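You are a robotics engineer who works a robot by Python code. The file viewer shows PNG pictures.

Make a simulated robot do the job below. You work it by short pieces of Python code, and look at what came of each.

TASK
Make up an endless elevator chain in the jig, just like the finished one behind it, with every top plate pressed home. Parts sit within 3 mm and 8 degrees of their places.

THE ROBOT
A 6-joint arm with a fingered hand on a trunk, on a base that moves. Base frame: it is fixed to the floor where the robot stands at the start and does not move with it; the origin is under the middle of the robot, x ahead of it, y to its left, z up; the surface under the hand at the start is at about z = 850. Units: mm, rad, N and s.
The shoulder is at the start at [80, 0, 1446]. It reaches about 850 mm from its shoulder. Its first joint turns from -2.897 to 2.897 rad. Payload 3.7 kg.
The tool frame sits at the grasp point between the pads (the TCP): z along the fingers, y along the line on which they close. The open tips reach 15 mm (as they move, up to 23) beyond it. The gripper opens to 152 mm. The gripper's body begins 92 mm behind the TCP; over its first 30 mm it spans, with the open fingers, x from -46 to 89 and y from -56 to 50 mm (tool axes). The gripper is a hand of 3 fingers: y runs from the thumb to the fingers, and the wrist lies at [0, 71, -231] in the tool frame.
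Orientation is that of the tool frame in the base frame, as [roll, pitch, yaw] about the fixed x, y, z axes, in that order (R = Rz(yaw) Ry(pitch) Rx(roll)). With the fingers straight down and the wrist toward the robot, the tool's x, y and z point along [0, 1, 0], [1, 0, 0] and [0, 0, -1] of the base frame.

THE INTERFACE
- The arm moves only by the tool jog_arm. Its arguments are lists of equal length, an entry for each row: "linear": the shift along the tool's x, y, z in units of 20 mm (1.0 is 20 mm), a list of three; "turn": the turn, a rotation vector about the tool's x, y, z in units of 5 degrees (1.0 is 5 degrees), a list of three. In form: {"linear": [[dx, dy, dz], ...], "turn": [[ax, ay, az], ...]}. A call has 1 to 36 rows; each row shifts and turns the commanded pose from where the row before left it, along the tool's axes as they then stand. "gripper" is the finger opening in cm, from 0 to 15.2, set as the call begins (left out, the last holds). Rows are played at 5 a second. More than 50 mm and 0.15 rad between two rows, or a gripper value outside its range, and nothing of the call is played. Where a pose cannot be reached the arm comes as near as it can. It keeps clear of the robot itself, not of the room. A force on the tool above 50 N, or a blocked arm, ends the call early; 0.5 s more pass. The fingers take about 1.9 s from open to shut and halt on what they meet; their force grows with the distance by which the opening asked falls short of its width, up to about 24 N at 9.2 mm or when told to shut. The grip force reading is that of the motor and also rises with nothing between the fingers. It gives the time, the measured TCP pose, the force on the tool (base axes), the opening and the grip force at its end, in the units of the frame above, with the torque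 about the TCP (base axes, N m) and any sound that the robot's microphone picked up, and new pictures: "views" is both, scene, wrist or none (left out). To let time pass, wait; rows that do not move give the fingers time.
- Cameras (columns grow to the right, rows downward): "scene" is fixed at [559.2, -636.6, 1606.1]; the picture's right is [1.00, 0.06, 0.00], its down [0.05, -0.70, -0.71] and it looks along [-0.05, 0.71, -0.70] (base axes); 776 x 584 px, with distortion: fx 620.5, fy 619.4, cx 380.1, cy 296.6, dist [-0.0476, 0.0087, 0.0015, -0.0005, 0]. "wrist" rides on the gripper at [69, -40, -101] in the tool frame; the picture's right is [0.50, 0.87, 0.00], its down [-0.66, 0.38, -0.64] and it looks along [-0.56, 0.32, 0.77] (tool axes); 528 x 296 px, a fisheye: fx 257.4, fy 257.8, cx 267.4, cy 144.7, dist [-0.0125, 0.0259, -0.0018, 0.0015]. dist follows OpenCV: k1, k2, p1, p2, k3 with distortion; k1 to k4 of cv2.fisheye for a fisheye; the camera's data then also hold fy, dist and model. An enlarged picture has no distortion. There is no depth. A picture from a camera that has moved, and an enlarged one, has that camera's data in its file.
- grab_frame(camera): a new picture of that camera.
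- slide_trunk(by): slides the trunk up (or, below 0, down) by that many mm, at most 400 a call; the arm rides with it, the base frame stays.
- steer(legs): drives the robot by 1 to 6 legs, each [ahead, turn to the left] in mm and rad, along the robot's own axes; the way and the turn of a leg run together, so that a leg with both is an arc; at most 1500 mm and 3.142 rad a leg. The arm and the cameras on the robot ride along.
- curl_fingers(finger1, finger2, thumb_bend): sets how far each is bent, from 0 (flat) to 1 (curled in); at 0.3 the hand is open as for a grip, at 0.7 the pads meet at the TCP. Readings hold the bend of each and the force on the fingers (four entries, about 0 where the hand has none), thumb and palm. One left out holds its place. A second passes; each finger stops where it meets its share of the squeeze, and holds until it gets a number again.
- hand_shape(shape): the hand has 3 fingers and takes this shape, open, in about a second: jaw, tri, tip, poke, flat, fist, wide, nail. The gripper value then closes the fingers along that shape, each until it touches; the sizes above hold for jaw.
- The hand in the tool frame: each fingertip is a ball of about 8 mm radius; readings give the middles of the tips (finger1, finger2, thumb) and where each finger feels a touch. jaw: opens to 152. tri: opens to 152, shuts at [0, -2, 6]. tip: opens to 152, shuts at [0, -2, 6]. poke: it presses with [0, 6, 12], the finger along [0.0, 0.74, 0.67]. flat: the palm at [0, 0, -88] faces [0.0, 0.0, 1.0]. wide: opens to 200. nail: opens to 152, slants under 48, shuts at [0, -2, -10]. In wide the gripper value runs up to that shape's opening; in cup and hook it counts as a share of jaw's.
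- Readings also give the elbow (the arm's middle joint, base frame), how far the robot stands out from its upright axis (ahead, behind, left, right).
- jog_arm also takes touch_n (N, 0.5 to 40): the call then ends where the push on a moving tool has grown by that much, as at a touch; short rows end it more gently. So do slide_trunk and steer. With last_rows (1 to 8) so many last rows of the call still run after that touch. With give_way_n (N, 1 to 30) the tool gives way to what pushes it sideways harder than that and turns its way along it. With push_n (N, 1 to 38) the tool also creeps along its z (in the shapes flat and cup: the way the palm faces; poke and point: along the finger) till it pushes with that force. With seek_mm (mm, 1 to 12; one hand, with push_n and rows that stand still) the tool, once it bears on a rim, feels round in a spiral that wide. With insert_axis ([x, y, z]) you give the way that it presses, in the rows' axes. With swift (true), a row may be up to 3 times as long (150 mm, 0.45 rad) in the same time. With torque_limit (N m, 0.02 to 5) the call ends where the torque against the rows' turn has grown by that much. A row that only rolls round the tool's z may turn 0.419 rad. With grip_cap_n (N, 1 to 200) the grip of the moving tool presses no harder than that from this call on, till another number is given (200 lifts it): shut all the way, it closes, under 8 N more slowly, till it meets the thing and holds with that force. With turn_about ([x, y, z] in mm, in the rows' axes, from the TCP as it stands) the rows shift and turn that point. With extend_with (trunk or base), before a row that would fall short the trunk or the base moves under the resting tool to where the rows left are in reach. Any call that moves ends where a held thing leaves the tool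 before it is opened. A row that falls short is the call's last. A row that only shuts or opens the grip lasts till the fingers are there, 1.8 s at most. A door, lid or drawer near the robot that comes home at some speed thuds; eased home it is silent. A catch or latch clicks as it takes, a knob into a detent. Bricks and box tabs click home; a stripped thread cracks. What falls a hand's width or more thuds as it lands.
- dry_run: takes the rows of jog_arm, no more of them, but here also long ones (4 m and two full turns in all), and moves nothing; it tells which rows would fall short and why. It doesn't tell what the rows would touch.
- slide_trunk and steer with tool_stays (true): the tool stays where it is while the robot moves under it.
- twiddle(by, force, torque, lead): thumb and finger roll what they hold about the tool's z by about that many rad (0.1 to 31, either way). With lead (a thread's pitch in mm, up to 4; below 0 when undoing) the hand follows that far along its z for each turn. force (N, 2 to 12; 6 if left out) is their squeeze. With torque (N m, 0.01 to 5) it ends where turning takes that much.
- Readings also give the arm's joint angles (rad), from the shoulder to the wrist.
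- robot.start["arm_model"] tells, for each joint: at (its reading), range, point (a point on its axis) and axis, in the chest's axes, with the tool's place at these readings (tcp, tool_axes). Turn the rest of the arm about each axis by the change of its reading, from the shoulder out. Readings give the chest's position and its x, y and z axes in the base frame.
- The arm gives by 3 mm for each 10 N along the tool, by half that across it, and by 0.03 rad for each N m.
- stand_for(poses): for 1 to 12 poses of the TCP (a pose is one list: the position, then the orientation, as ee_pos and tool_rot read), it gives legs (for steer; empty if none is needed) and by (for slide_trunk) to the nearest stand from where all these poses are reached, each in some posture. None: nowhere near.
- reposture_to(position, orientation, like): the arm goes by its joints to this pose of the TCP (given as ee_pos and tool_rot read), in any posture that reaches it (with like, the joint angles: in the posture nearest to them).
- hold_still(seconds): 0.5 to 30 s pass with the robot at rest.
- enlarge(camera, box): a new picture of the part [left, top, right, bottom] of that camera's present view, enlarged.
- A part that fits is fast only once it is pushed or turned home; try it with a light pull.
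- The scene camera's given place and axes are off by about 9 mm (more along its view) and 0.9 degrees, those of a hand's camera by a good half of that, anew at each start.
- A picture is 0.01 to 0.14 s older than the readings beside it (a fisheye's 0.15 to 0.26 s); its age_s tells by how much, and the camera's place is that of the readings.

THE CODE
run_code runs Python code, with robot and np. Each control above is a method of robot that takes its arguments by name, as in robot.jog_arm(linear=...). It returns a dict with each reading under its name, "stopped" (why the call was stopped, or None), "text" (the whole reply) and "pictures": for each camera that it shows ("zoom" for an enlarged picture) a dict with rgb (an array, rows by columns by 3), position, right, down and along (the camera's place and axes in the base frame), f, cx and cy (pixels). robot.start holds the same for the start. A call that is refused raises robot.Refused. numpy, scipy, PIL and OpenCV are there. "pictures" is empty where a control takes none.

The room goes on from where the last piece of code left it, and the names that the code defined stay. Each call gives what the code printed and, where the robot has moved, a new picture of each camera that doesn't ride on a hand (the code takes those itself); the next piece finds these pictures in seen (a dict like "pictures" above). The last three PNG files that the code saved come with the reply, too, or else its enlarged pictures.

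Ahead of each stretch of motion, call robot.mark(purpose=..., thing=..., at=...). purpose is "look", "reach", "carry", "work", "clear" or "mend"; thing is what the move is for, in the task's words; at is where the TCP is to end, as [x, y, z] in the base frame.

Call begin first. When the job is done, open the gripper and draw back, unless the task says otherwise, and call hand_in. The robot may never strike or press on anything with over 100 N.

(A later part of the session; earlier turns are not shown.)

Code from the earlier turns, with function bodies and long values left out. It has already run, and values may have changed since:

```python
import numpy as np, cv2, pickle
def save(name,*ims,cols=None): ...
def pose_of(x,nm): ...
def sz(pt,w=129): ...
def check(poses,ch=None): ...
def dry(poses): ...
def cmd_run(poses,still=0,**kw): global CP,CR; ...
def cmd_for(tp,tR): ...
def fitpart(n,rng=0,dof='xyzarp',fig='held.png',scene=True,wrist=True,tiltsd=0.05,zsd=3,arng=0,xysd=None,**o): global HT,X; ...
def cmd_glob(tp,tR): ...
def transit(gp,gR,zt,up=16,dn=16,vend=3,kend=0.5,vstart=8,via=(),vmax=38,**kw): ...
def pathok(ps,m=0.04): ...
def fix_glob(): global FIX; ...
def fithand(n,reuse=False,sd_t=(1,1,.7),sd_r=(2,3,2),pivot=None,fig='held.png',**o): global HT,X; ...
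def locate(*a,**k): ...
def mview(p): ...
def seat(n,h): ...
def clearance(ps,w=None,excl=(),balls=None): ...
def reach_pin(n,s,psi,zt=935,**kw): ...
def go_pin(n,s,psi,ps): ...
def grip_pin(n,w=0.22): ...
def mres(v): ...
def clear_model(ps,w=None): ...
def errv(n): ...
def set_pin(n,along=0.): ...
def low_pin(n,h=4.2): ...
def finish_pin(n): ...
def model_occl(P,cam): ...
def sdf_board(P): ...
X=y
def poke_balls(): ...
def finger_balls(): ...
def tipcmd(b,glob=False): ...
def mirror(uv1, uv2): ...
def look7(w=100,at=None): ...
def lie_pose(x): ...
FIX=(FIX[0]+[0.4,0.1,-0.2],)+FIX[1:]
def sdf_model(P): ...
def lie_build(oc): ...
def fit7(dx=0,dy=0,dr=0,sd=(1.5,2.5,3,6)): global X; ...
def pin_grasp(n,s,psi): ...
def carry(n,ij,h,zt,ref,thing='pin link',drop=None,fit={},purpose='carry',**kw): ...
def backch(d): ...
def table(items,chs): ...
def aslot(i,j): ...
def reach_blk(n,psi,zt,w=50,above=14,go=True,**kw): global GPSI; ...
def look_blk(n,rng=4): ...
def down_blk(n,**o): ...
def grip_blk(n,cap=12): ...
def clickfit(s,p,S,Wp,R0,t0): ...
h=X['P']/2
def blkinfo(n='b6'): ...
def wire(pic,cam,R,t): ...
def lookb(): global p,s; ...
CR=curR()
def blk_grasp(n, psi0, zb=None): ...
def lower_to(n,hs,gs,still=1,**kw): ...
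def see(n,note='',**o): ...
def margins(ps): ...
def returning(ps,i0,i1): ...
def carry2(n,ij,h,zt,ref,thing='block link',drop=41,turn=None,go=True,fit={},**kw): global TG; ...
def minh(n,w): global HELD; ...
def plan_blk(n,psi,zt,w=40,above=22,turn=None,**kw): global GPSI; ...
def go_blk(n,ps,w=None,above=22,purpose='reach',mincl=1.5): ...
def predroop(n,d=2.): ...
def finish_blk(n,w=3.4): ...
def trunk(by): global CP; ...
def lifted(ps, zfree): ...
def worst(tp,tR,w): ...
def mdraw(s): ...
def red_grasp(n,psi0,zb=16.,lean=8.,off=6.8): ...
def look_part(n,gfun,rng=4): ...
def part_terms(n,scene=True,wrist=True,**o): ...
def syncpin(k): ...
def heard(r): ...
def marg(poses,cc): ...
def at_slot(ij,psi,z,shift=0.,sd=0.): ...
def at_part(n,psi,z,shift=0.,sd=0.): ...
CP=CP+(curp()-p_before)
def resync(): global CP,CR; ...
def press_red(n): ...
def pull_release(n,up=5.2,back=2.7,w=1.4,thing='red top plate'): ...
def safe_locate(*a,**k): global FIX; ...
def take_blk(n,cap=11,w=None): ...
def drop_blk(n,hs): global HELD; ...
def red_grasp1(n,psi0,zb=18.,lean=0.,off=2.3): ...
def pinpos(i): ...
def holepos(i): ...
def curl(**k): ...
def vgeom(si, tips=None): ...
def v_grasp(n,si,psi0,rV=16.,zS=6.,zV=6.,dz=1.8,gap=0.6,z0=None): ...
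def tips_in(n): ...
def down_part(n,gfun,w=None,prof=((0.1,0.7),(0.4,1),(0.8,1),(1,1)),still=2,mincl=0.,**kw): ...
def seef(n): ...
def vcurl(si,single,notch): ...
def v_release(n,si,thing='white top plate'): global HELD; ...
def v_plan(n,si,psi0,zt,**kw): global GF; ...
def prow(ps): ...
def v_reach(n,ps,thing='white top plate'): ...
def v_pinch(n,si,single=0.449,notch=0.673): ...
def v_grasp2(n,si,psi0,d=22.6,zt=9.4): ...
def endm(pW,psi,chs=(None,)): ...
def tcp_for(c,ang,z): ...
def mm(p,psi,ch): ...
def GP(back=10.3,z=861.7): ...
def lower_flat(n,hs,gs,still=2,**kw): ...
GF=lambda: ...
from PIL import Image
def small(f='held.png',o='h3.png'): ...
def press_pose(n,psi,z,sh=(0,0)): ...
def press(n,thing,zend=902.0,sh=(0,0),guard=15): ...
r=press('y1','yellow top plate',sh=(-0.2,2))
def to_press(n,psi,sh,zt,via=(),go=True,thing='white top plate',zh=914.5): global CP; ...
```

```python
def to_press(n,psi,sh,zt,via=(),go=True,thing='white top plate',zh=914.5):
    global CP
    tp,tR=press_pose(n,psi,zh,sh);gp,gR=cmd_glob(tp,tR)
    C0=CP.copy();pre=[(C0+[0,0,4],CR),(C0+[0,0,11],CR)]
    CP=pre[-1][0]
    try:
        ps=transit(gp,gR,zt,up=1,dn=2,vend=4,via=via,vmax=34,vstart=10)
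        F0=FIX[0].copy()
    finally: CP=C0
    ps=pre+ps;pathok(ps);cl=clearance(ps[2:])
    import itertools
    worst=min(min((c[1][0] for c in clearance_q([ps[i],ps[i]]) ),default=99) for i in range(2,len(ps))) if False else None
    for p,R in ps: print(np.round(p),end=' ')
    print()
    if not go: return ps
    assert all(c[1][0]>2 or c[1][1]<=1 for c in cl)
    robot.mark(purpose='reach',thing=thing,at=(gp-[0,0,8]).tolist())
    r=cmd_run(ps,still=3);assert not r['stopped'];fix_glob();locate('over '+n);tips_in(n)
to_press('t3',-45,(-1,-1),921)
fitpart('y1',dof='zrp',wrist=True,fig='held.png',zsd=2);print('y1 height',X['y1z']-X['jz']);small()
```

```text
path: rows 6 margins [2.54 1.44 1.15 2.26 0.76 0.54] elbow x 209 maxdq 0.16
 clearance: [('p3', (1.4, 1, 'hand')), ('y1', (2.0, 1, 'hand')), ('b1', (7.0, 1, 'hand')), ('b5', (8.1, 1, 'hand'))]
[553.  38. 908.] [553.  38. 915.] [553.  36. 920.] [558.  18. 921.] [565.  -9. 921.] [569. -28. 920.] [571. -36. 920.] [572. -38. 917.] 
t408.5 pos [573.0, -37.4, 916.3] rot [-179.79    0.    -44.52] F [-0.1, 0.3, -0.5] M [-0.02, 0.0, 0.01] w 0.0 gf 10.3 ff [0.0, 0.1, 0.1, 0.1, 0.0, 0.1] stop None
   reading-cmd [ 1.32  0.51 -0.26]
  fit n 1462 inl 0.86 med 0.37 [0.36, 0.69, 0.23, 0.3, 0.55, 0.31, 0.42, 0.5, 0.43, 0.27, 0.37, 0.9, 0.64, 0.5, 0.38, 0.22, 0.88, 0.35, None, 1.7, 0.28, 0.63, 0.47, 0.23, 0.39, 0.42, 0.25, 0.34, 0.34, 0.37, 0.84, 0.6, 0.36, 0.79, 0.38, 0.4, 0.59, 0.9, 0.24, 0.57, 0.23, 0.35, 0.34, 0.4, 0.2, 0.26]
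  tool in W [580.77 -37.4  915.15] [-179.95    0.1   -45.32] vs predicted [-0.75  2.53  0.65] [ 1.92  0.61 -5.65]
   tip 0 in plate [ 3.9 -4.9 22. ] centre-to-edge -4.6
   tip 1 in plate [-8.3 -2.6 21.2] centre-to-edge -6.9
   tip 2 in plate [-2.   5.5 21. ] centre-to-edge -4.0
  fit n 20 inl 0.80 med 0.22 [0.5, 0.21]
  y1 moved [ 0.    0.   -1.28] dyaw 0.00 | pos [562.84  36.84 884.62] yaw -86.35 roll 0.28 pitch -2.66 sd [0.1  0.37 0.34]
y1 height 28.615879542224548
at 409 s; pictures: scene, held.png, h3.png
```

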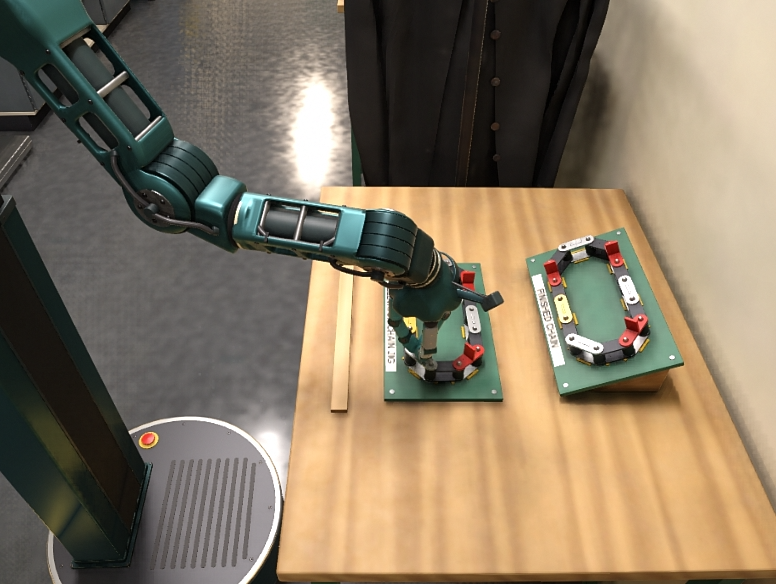

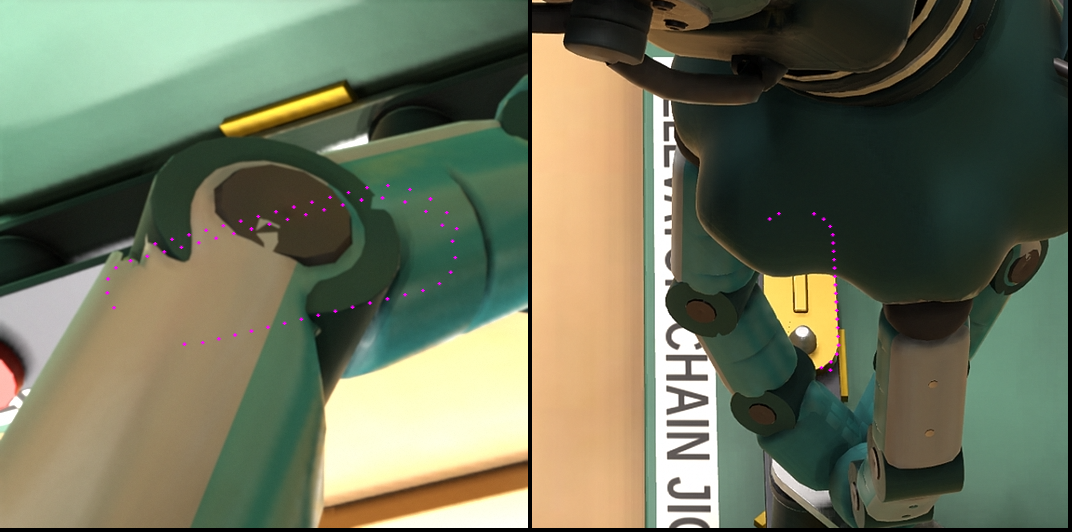

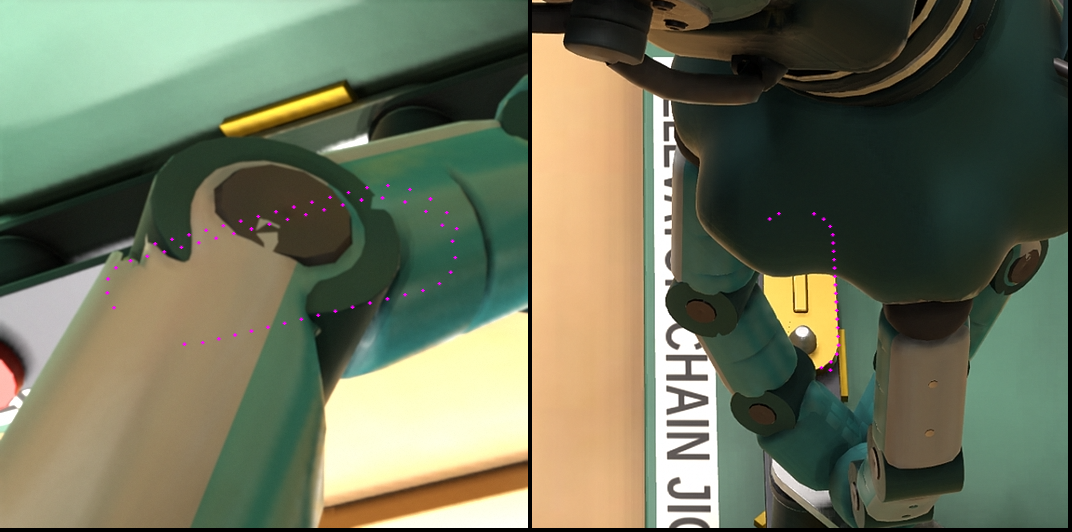

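```python
seat('y1',29.9)
r=press('t3','white top plate',sh=(-0.3,-0.3),zend=901.2)
if r['stopped']: resync()
locate('pressed',excl=['t3']);fithand('t3',pivot=(0,0,0),sd_t=(.4,.4,1.5),sd_r=(1,1.5,.6));print('height',X['t3z']-X['jz']);small()
```

```text
t410.5 pos [574.3, -38.4, 907.4] rot [-179.85    0.23  -43.95] F [-2.1, -0.1, 11.3] M [0.02, 0.08, 0.0] w 0.0 gf 9.7 ff [0.1, 0.1, 0.0, 0.0, 0.0, 0.1] stop None
   reading-cmd [1.17 1.29 4.64]
  heard: snap | F [-2.1, -0.1, 11.3] mean [-1.72, -0.14, 10.07]
  touch None [[6.4, 4.6, 6.1], [-5.9, 2.7, 7.0], [0.1, -5.6, 7.2]]
  fit n 1022 inl 0.83 med 0.42 [0.31, 0.48, 0.19, 0.22, 0.62, 0.12, 0.36, 0.37, 0.42, 0.22, 0.57, 0.65, 1.08, 0.42, 0.7, 0.35, 0.71, 0.54, 0.21, None, 0.39, 0.49, 0.3, 0.36, 0.43, 0.34, 0.85, 0.82, None, 0.66, 0.65, 1.13, 0.47, 0.4, 0.7, 1.08, 1.23, 0.36, 0.64, 0.66]
  tool in W [581.46 -39.55 905.44] [-179.78    0.06  -45.37] vs predicted [-0.77 -0.32  4.24] [ 1.45 -2.63 -0.77]
  fit n 41 inl 0.90 med 0.30 [0.52, 0.26]
  t3 moved [ 0.05 -0.12 -2.06] dyaw 1.04 | pos [582.57 -39.04 884.94] yaw -42.38 roll 0.18 pitch -1.55 sd [0.11 0.1  0.18 0.35 0.39 0.41]
height 28.93545977986662
at 411 s; pictures: scene, held.png, h3.png
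```

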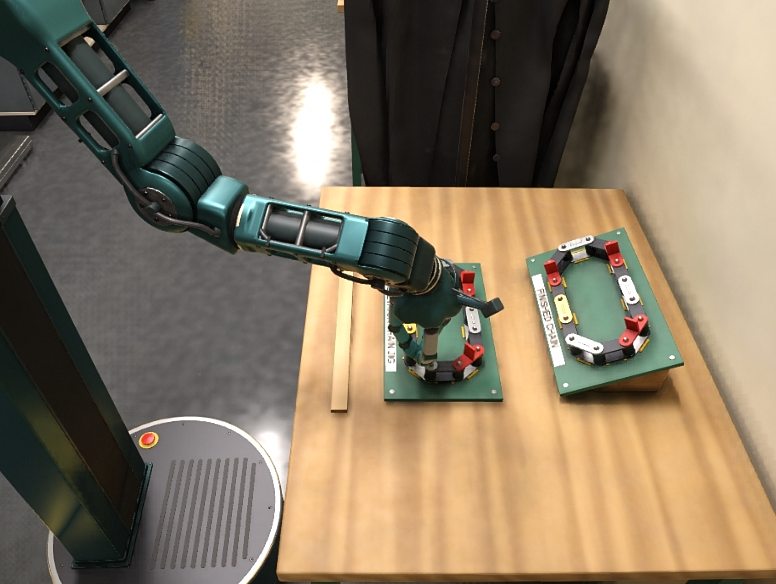

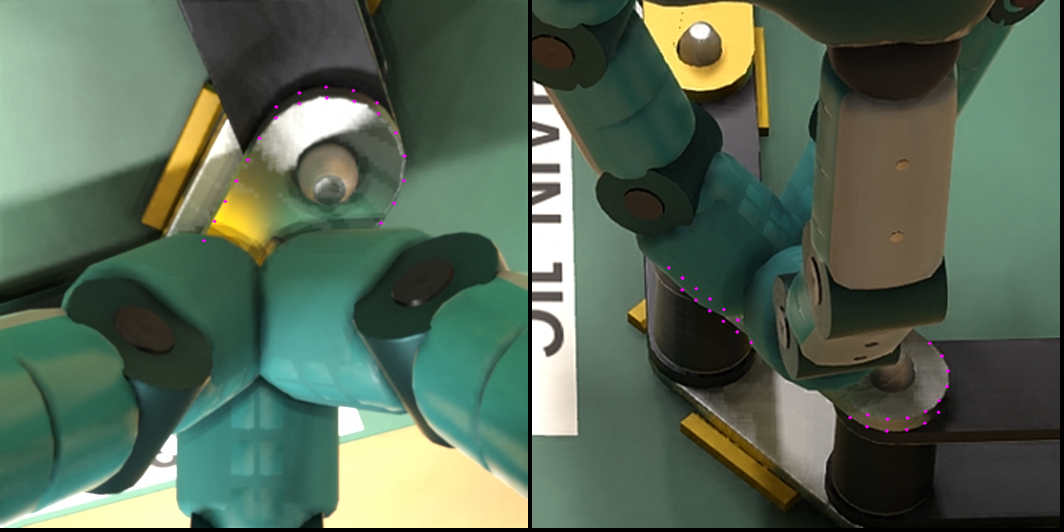

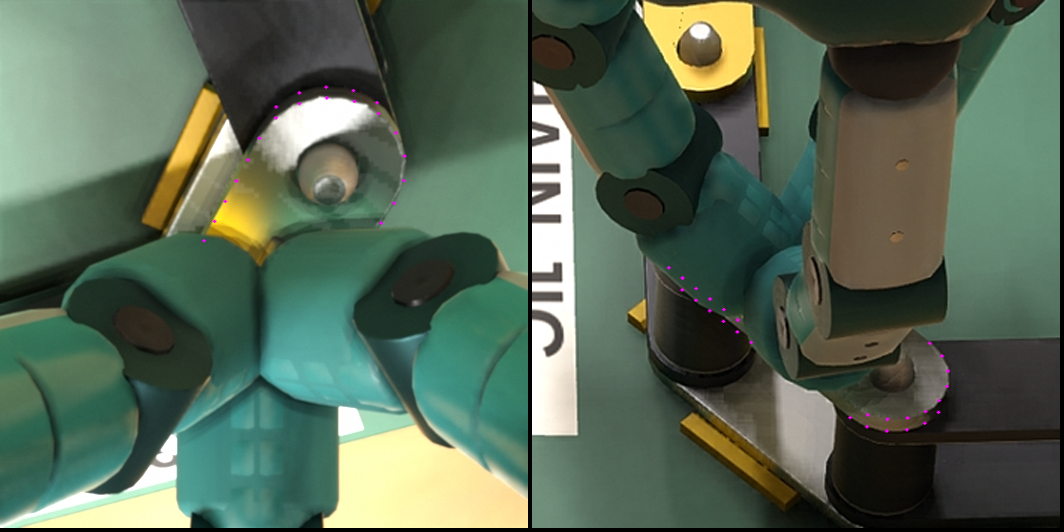

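```python
seat('t3',29.9)
ps=to_press('t2',-58,(-0.2,2),922,go=False)
print(check(ps+[cmd_glob(*press_pose('t2',-58,900.5,(-0.2,2)))]));print(dry(ps+[cmd_glob(*press_pose('t2',-58,900.5,(-0.2,2)))]))
```

```text
path: rows 8 margins [2.54 1.48 0.65 2.26 0.77 0.62] elbow x 242 maxdq 0.12
 clearance: [('t3', (0.7, 1, 'hand')), ('p4', (2.4, 1, 'hand')), ('b1', (6.0, 1, 'hand')), ('b4', (6.0, 1, 'hand'))]
[573. -40. 907.] [573. -40. 914.] [573. -40. 919.] [582. -29. 922.] [600. -10. 922.] [620.  13. 922.] [637.  32. 922.] [647.  43. 921.] [651.  48. 920.] [651.  48. 917.] 
rows 11 margins [2.54 1.44 0.51 2.24 0.77 0.62] elbow x 242 maxdq 0.14
every row is in reach
fingertips at the last pose, as now bent (base frame): [[651.0, 39.0, 891.0], [645.0, 51.0, 890.0], [656.0, 51.0, 890.0]]
at 411 s; pictures: scene
```

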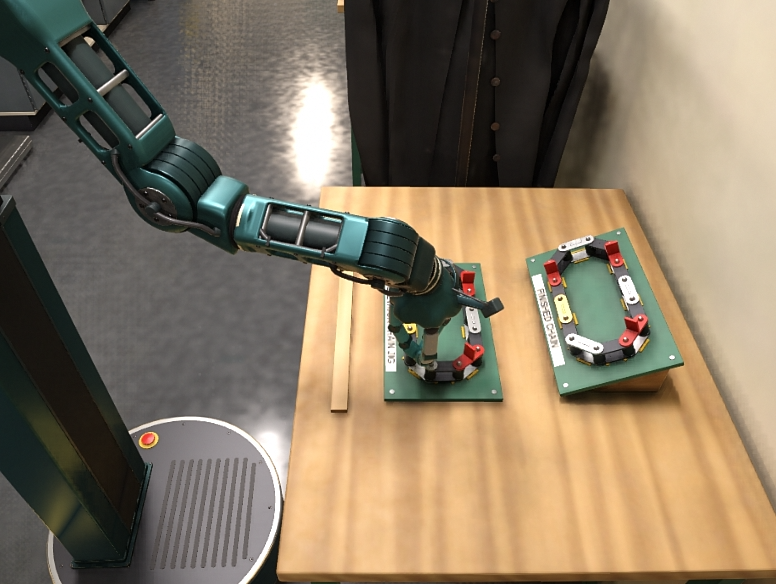

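```python
to_press('t2',-58,(-0.2,2),922)
```

```text
path: rows 8 margins [2.54 1.48 0.65 2.26 0.77 0.62] elbow x 242 maxdq 0.12
 clearance: [('t3', (0.7, 1, 'hand')), ('p4', (2.4, 1, 'hand')), ('b1', (6.0, 1, 'hand')), ('b4', (6.0, 1, 'hand'))]
[573. -40. 907.] [573. -40. 914.] [573. -40. 919.] [582. -29. 922.] [600. -10. 922.] [620.  13. 922.] [637.  32. 922.] [647.  43. 921.] [651.  48. 920.] [651.  48. 917.] 
t413.2 pos [653.3, 49.7, 916.1] rot [-179.91    0.23  -56.84] F [0.0, -0.4, 0.1] M [0.05, 0.0, 0.03] w 0.0 gf 9.9 ff [0.0, 0.1, 0.0, 0.0, 0.0, 0.0] stop None
   reading-cmd [ 2.1   1.52 -0.46]
  fit n 898 inl 0.78 med 0.48 [0.58, 0.86, 0.91, 0.8, 1.26, 0.51, 0.75, 0.21, 0.47, None, None, 0.39, 0.8, 0.15, 0.53, 0.53, 0.35, 0.4, 0.24, 0.48, None, 1.41, 0.39, 0.56, 0.73, 1.0, None, 0.65, 0.29, 0.94, 0.89, None, 1.28, 0.42, 0.5, 0.25, 0.43, 0.62, None, 1.25, 0.63, None, 0.4, 0.38]
  tool in W [662.45  47.31 913.91] [-180.      0.21  -57.87] vs predicted [-0.71  1.5  -0.59] [3.12 1.91 2.27]
   tip 0 in plate [ 4.2 -1.8 20.8] centre-to-edge -7.7
   tip 1 in plate [-7.6 -5.7 19.9] centre-to-edge -3.8
   tip 2 in plate [-6.1  4.4 19.7] centre-to-edge -5.1
at 413 s; pictures: scene, 1997_zoom.png, 1998_zoom.png, 1999_zoom.png
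```

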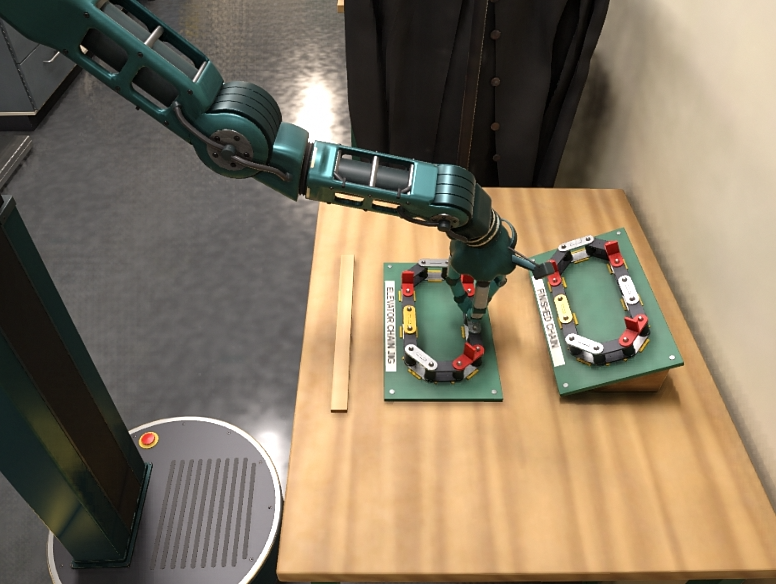

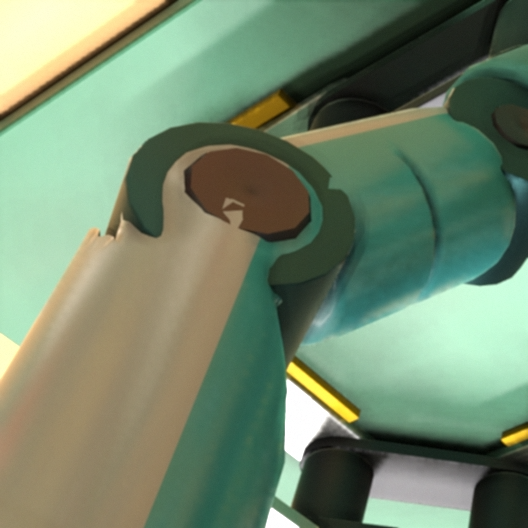

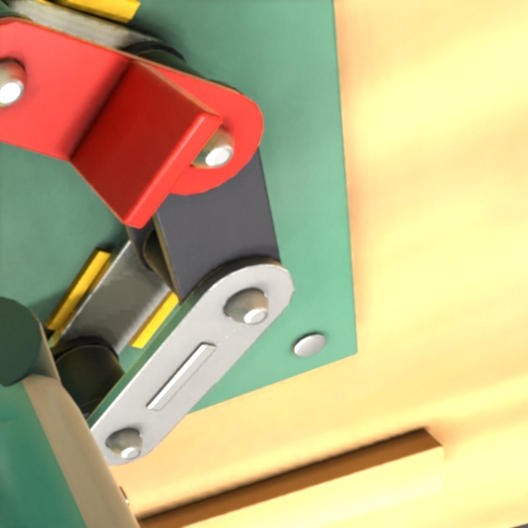

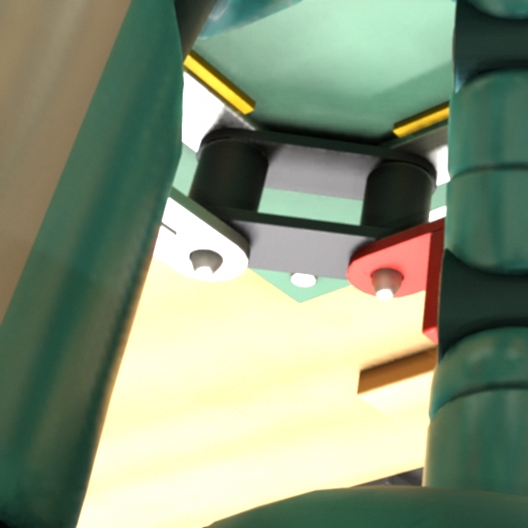

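```python
r=press('t2','white top plate',sh=(-0.2,2),zend=901.4)
if r['stopped']: resync()
locate('pressed',excl=['t2']);fithand('t2',pivot=(0,0,0),sd_t=(.4,.4,1.5),sd_r=(1,1.5,.6));print('height',X['t2z']-X['jz']);small()
```

```text
t415.0 pos [652.5, 47.1, 905.8] rot [-179.79    0.11  -57.12] F [-0.8, 0.0, 6.8] M [-0.02, 0.01, 0.02] w 0.0 gf 10.1 ff [0.0, 0.0, 0.0, 0.0, 0.1, 0.1] stop None
   reading-cmd [0.59 0.39 1.63]
  heard: snap | F [-0.8, 0.0, 6.8] mean [-1.2, 0.09, 5.97]
  touch None [[6.4, 4.6, 6.1], [-5.9, 2.7, 7.0], [0.1, -5.6, 7.2]]
  fit n 725 inl 0.82 med 0.37 [0.71, 0.7, 0.74, 1.44, 0.4, 0.24, 0.57, None, 0.59, 0.58, 0.24, 0.34, None, 0.45, 0.17, 1.11, 0.47, None, 0.35, 0.14, 0.67, 0.68, None, 1.3, 0.37, 0.76, 0.17, 0.22, None, 0.47, 0.14, 0.24, 0.39, 0.26, 0.78]
  tool in W [662.97  45.38 904.58] [-179.73    0.14  -57.85] vs predicted [-0.19 -0.43  3.18] [ 1.48 -4.61  0.34]
  fit n 74 inl 0.95 med 0.27 [0.26, 0.28, 0.26, 0.24]
  t2 moved [ 0.03 -0.19 -1.36] dyaw 0.13 | pos [663.38  43.62 885.64] yaw -84.81 roll -0.68 pitch -0.19 sd [0.07 0.05 0.13 0.18 0.32 0.33]
height 29.64133370353659
at 415 s; pictures: scene, h3.png
```

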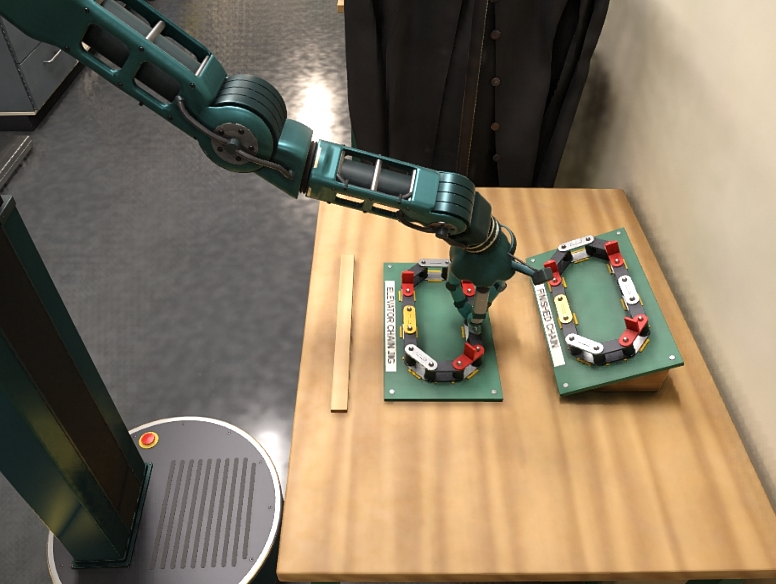

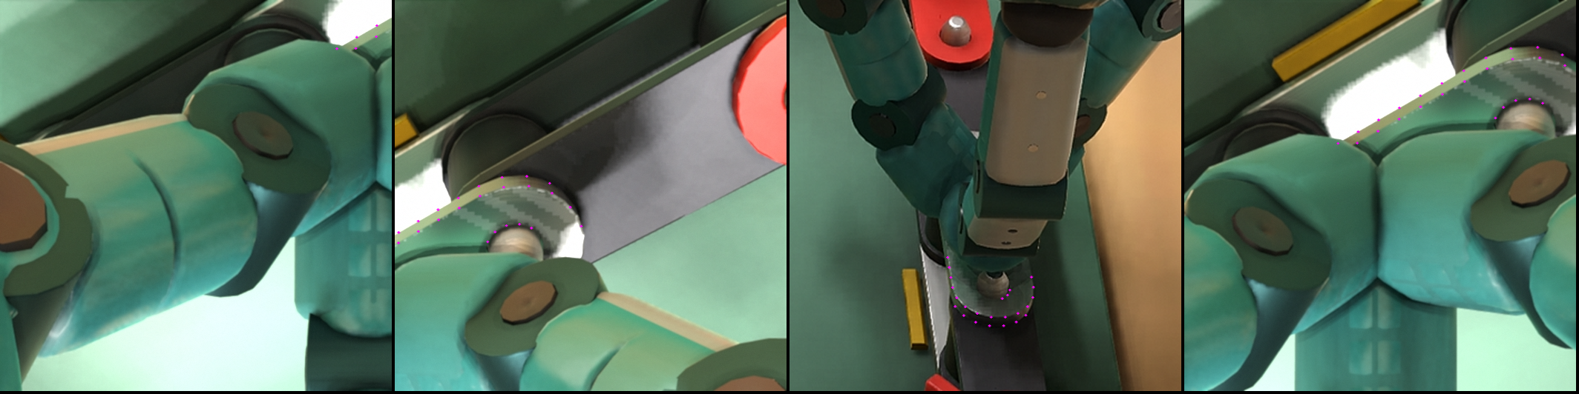

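```python
seat('t2',29.9)
print(X['t1x'],X['t1y'],X['t1z']-X['jz'],np.degrees(X['t1a']))
ps=to_press('t1',-42,(1,0.7),940,go=False)
print(check(ps+[cmd_glob(*press_pose('t1',-42,900.5,(1,0.7)))]))
print([c for c in clearance(ps[2:]) if c[0] in ('r1','r3')]);print(clear_model(ps))
```

```text
603.3351513424906 174.05796921785006 31.0 3.8996358950680734
 path: rows 10 margins [2.72 1.48 0.69 2.4  0.98 0.54] elbow x 279 maxdq 0.11
 clearance: [('t2', (2.3, 1, 'hand')), ('p6', (2.4, 1, 'hand')), ('b3', (7.3, 1, 'hand')), ('b2', (7.8, 1, 'hand'))]
[652.  47. 908.] [652.  47. 915.] [652.  47. 921.] [652.  47. 938.] [640.  71. 940.] [626. 101. 940.] [612. 130. 940.] [600. 157. 940.] [592. 173. 939.] [591. 175. 928.] [591. 175. 921.] [591. 175. 917.] 
rows 13 margins [2.72 1.45 0.57 2.36 0.98 0.54] elbow x 279 maxdq 0.11
 clearance: [('t2', (2.3, 1, 'hand')), ('p6', (2.4, 1, 'hand')), ('b3', (7.3, 1, 'hand')), ('b2', (7.8, 1, 'hand'))]
[]
 model clearance 83 at row 0
83.36960270526384
at 415 s; pictures: none, as the robot has not moved
```

```python
to_press('t1',-42,(1,0.7),941)
save('a.png',sz(np.array([603,174,895.]),w=120)['rgb'])
```

```text
path: rows 10 margins [2.72 1.48 0.69 2.4  0.97 0.54] elbow x 279 maxdq 0.12
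 clearance: [('p6', (2.4, 1, 'hand')), ('t2', (2.4, 1, 'hand')), ('b3', (7.3, 1, 'hand')), ('b2', (7.9, 1, 'hand'))]
[652.  47. 908.] [652.  47. 915.] [652.  47. 921.] [652.  47. 939.] [640.  71. 941.] [626. 101. 941.] [612. 130. 941.] [600. 157. 941.] [591. 174. 940.] [591. 175. 928.] [591. 175. 921.] [591. 175. 917.] 
t418.1 pos [592.1, 175.3, 915.7] rot [-179.97    0.06  -41.37] F [0.3, -0.2, -0.4] M [0.01, -0.03, 0.01] w 0.0 gf 10.0 ff [0.0, 0.1, 0.0, 0.0, 0.0, 0.0] stop None
   reading-cmd [ 1.05  0.37 -0.97]
  fit n 1270 inl 0.82 med 0.38 [0.14, 0.64, 0.67, 0.49, 0.56, 0.24, 0.46, 0.33, 0.66, 0.38, 0.62, 1.07, 0.1, 0.71, 1.05, 0.68, 0.36, 0.7, 0.27, 1.18, 0.04, 0.41, 0.51, 0.16, 0.8, 0.95, 0.58, None, 0.5, 0.6, 0.31, 0.6, 1.33, 0.49, 0.97, 1.35, 0.12, 0.27, 0.39, 0.2, 0.41, 0.27, 0.37, 0.27]
  tool in W [604.31 176.42 914.5 ] [-179.86    0.04  -42.22] vs predicted [-0.02  1.66 -0.  ] [ 2.24 -1.1  -3.81]
   tip 0 in plate [ 2.3 -5.5 21.4] centre-to-edge -4.0
   tip 1 in plate [-4.9  4.7 20.5] centre-to-edge -4.8
   tip 2 in plate [ 5.3  6.1 20.3] centre-to-edge -3.4
at 418 s; pictures: scene, a.png
```

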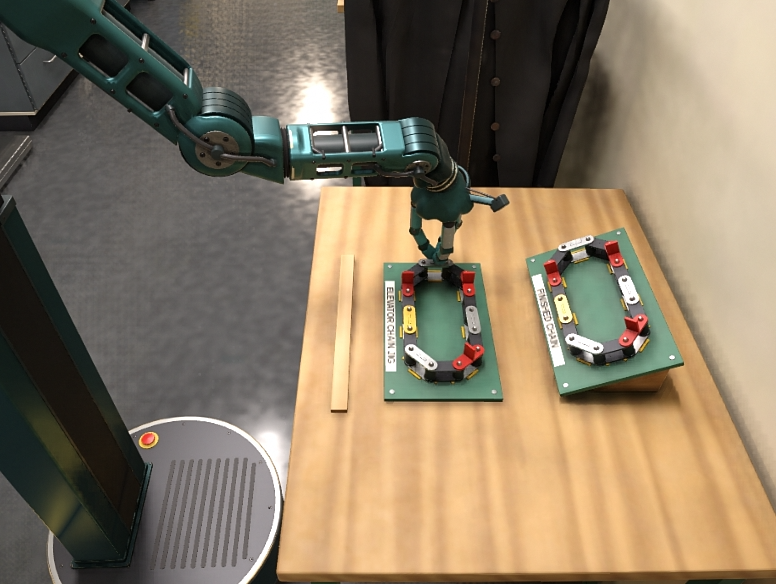

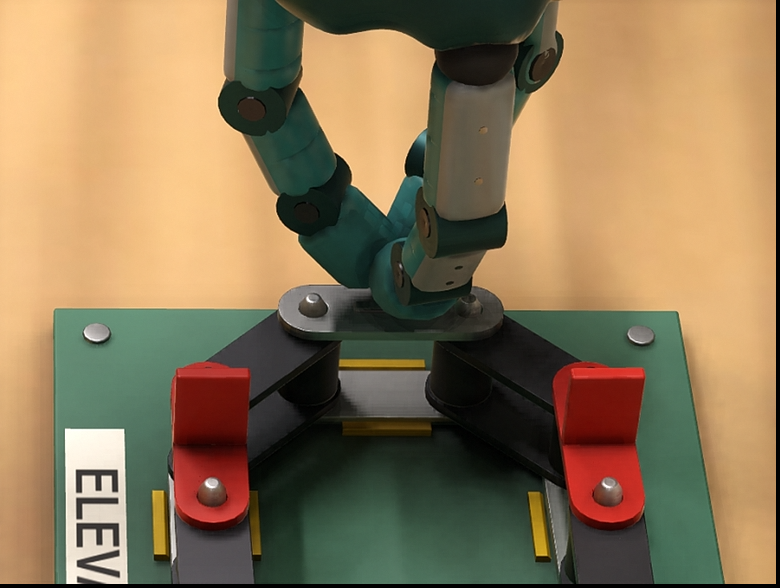

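```python
r=press('t1','white top plate',sh=(0.3,0),zend=901.3)
if r['stopped']: resync()
locate('pressed',excl=['t1']);fithand('t1',pivot=(0,0,0),sd_t=(.4,.4,1.5),sd_r=(1,1.5,.6));print('height',X['t1z']-X['jz']);small()
```

```text
t419.9 pos [590.4, 174.6, 907.5] rot [-179.85    0.06  -41.37] F [-2.5, 0.9, 10.4] M [-0.01, 0.08, 0.0] w 0.0 gf 9.9 ff [0.0, 0.1, 0.0, 0.0, 0.1, 0.1] stop None
   reading-cmd [-0.    2.01  3.9 ]
  heard: snap | F [-2.5, 0.9, 10.4] mean [-2.29, 0.52, 9.68]
  touch None [[6.4, 4.6, 6.1], [-5.9, 2.7, 7.0], [0.1, -5.6, 7.2]]
  fit n 562 inl 0.81 med 0.39 [0.14, 0.57, 0.94, 1.44, 0.54, 0.14, 0.81, 0.82, 0.47, 0.51, 0.27, 0.65, 0.39, 1.03, None, 0.18, 0.89, 0.2, 0.54, 0.42, 0.24, 0.16, 0.43, 0.82, None, 0.3, 0.69]
  tool in W [602.22 174.49 905.76] [-179.76   -0.02  -42.17] vs predicted [-1.42  0.43  4.46] [ 0.6  -2.06  0.9 ]
  fit n 63 inl 0.90 med 0.24 [0.28, 0.21]
  t1 moved [-0.17 -0.27 -1.19] dyaw 0.01 | pos [603.17 173.79 885.81] yaw 3.91 roll 0.58 pitch -0.07 sd [0.03 0.05 0.06 0.14 0.25 0.12]
height 29.812764658329115
at 420 s; pictures: scene, held.png, h3.png
```

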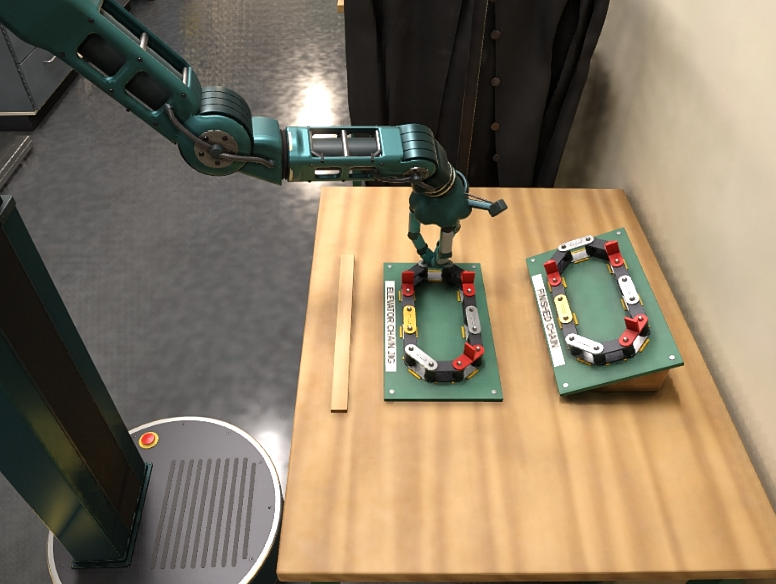

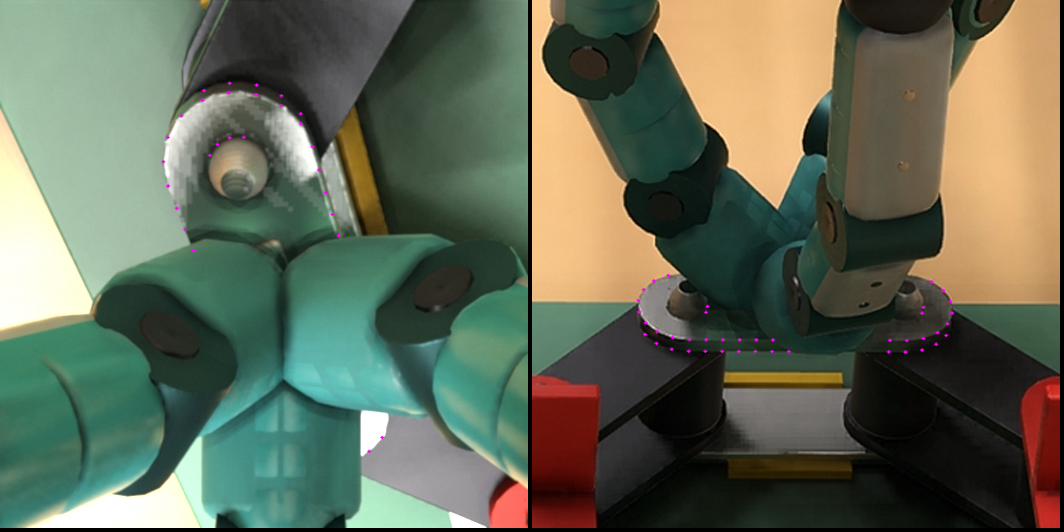

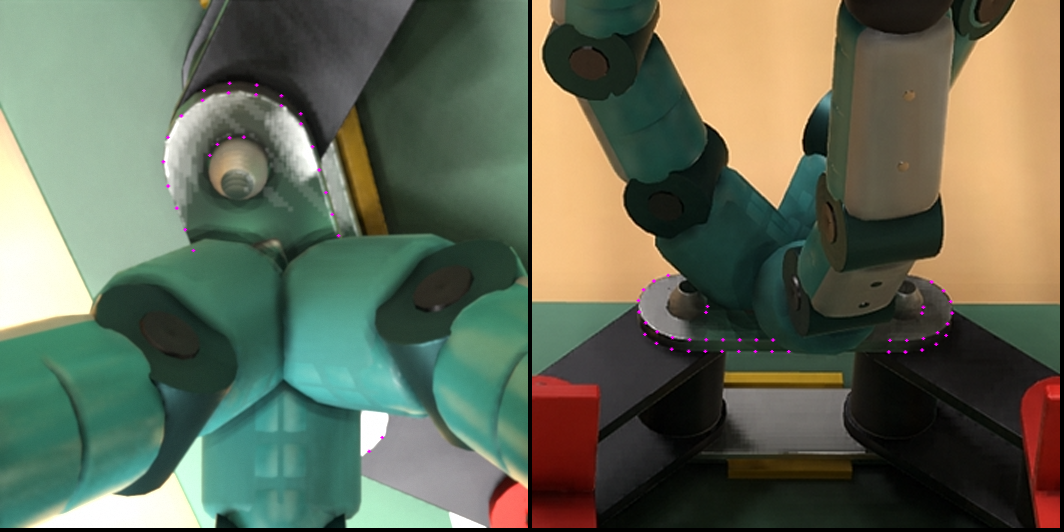

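```python
seat('t1',29.9)
def hmeas(n,wrist=False):
    keep={k:X[n+k] for k in 'xyzarp'}
    fitpart(n,dof='zp',wrist=wrist,fig=f'm_{n}.png',zsd=2,tiltsd=0.1)
    R,t=pose_of(X,n);print('  ==',n,'ends',np.round([(R@[s*h,0,0]+t)[2]-X['jz'] for s in (-1,1)],2))
    for k,v in keep.items(): X[n+k]=v
for n_ in ['y1','t3','t2','r1','r2','r3']:
    print(n_,np.round([X[n_+'x'],X[n_+'y'],X[n_+'z']-X['jz'],np.degrees(X[n_+'a'])],2));hmeas(n_)
ims=[np.array(Image.open(f'm_{n_}.png').convert('RGB'))[:528,:528] for n_ in ['y1','t3','t2','r1','r2','r3']]
Image.fromarray(np.vstack([np.hstack(ims[:3]),np.hstack(ims[3:])])).save('all.png')
```

```text
y1 [562.84  36.84  29.9  -86.35]
  fit n 51 inl 0.96 med 0.25 [0.25]
  y1 moved [0.   0.   0.12] dyaw 0.00 | pos [562.84  36.84 886.02] yaw -86.35 roll 0.00 pitch -0.19 sd [0.05 0.1 ]
  == y1 ends [29.95 30.09]
t3 [582.57 -39.04  29.9  -42.38]
  fit n 64 inl 0.91 med 0.20 [0.2]
  t3 moved [0.   0.   0.06] dyaw 0.00 | pos [582.57 -39.04 885.96] yaw -42.38 roll 0.00 pitch 0.46 sd [0.02 0.08]
  == t3 ends [30.13 29.8 ]
t2 [663.38  43.62  29.9  -84.81]
  fit n 53 inl 0.94 med 0.32 [0.32]
  t2 moved [ 0.    0.   -0.08] dyaw 0.00 | pos [663.38  43.62 885.82] yaw -84.81 roll 0.00 pitch -0.02 sd [0.06 0.12]
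  == t2 ends [29.82 29.83]
r1 [657.87 127.1   29.6   94.68]
  fit n 74 inl 0.73 med 0.66 [0.66]
  r1 moved [ 0.    0.   -0.86] dyaw 0.00 | pos [657.87 127.1  884.74] yaw 94.68 roll 0.00 pitch 3.23 sd [0.32 0.7 ]
  == r1 ends [29.92 27.57]
r2 [653.97 -33.94  29.8   45.85]
  fit n 99 inl 0.89 med 0.39 [0.39]
  r2 moved [0.  0.  0.4] dyaw 0.00 | pos [653.97 -33.94 886.2 ] yaw 45.85 roll 0.00 pitch -0.15 sd [0.07 0.12]
  == r2 ends [30.15 30.26]
r3 [556.66 120.07  29.9  -86.8 ]
  fit n 73 inl 0.89 med 0.32 [0.32]
  r3 moved [ 0.    0.   -0.05] dyaw 0.00 | pos [556.66 120.07 885.85] yaw -86.80 roll 0.00 pitch -0.13 sd [0.09 0.19]
  == r3 ends [29.81 29.9 ]
at 420 s; pictures: m_r2.png, m_r3.png, all.png
```

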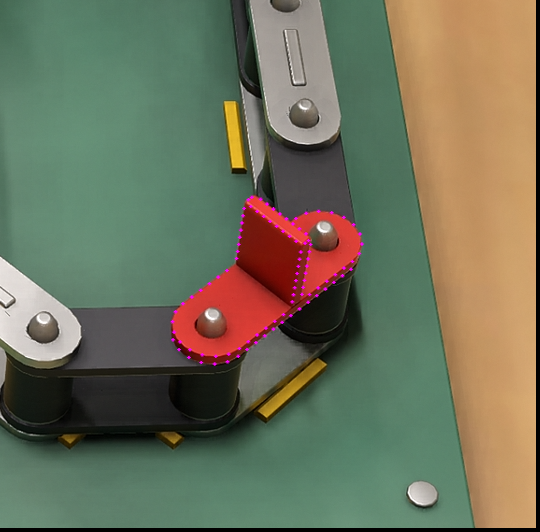

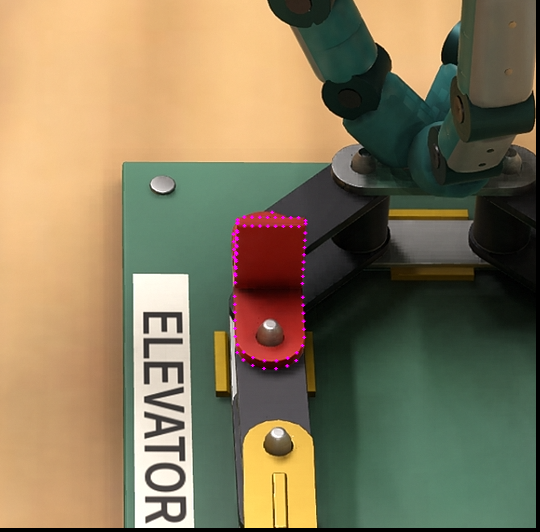

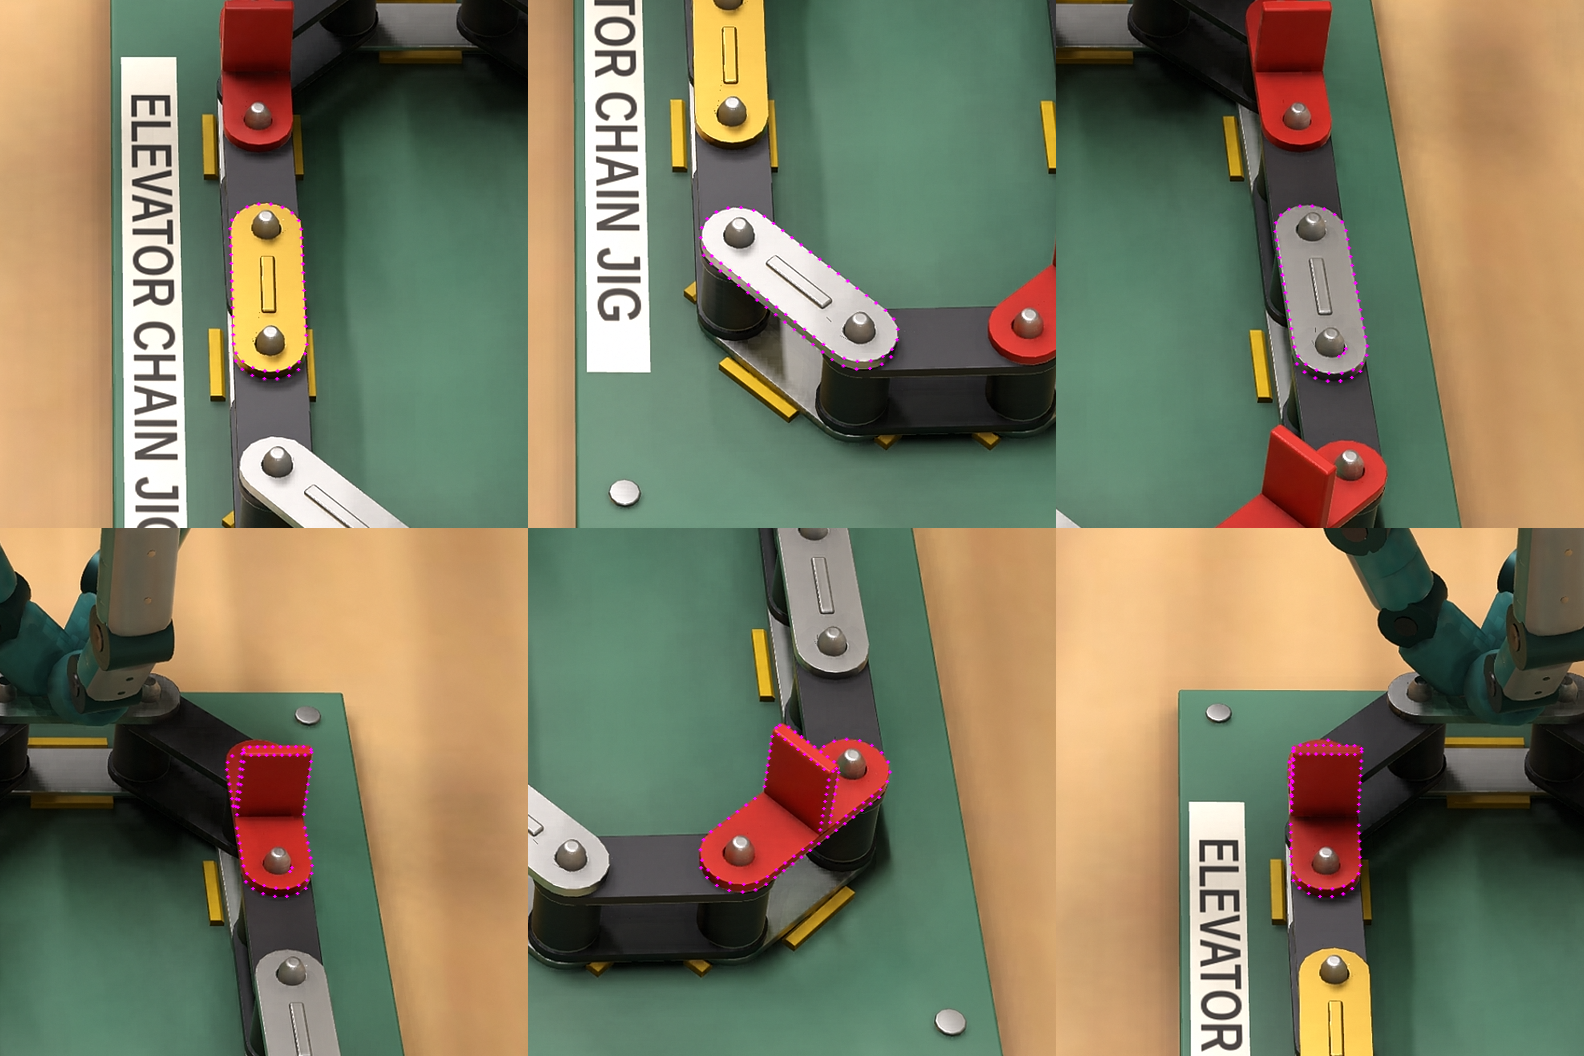

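```python
goal=np.array([500.,175,1000])
robot.mark(purpose='clear',thing='elevator chain',at=goal.tolist())
C0=CP.copy()
ps1=[(C0+v,CR) for v in ([0,0,4],[0,0,13],[-1,0,27],[-5,0,44])]
p1=ps1[-1][0]
ps2=[(p1+(goal-p1)*[f,f,g],CR) for f,g in ((.1,.25),(.25,.5),(.45,.7),(.65,.85),(.82,.94),(.94,.99),(1,1))]
pathok(ps1+ps2);print(dry(ps1+ps2))
r=cmd_run(ps1,still=0);assert not r['stopped']
r=cmd_run(ps2,still=3,gripper=10.0,grip_cap_n=200);print(r['grip_width'],r.get('heard'))
save('a.png',sz(np.array([610,60,885.]),w=240)['rgb'],sz(np.array([830,75,920.]),w=240)['rgb'])
```

```text
every row is in reach
fingertips at the last pose, as now bent (base frame): [[504.0, 166.0, 990.0], [494.0, 175.0, 989.0], [505.0, 178.0, 989.0]]
t421.1 pos [585.5, 173.7, 947.5] rot [-179.97    0.    -41.37] F [-0.6, 0.2, 0.1] M [0.01, 0.0, 0.0] w 0.0 gf 10.3 ff [0.0, 0.0, 0.0, 0.0, 0.0, 0.0] stop None
   reading-cmd [ 0.1   1.11 -0.1 ]
t423.2 pos [502.1, 176.5, 998.9] rot [-179.97    0.06  -41.37] F [0.5, 1.2, 0.5] M [0.03, 0.0, 0.02] w 99.5 gf 0.1 ff [0.0, 0.0, 0.0, 0.1, 0.1, 0.0] stop None
   reading-cmd [ 2.1  1.5 -1.1]
99.5 None
at 423 s; pictures: scene, a.png
```

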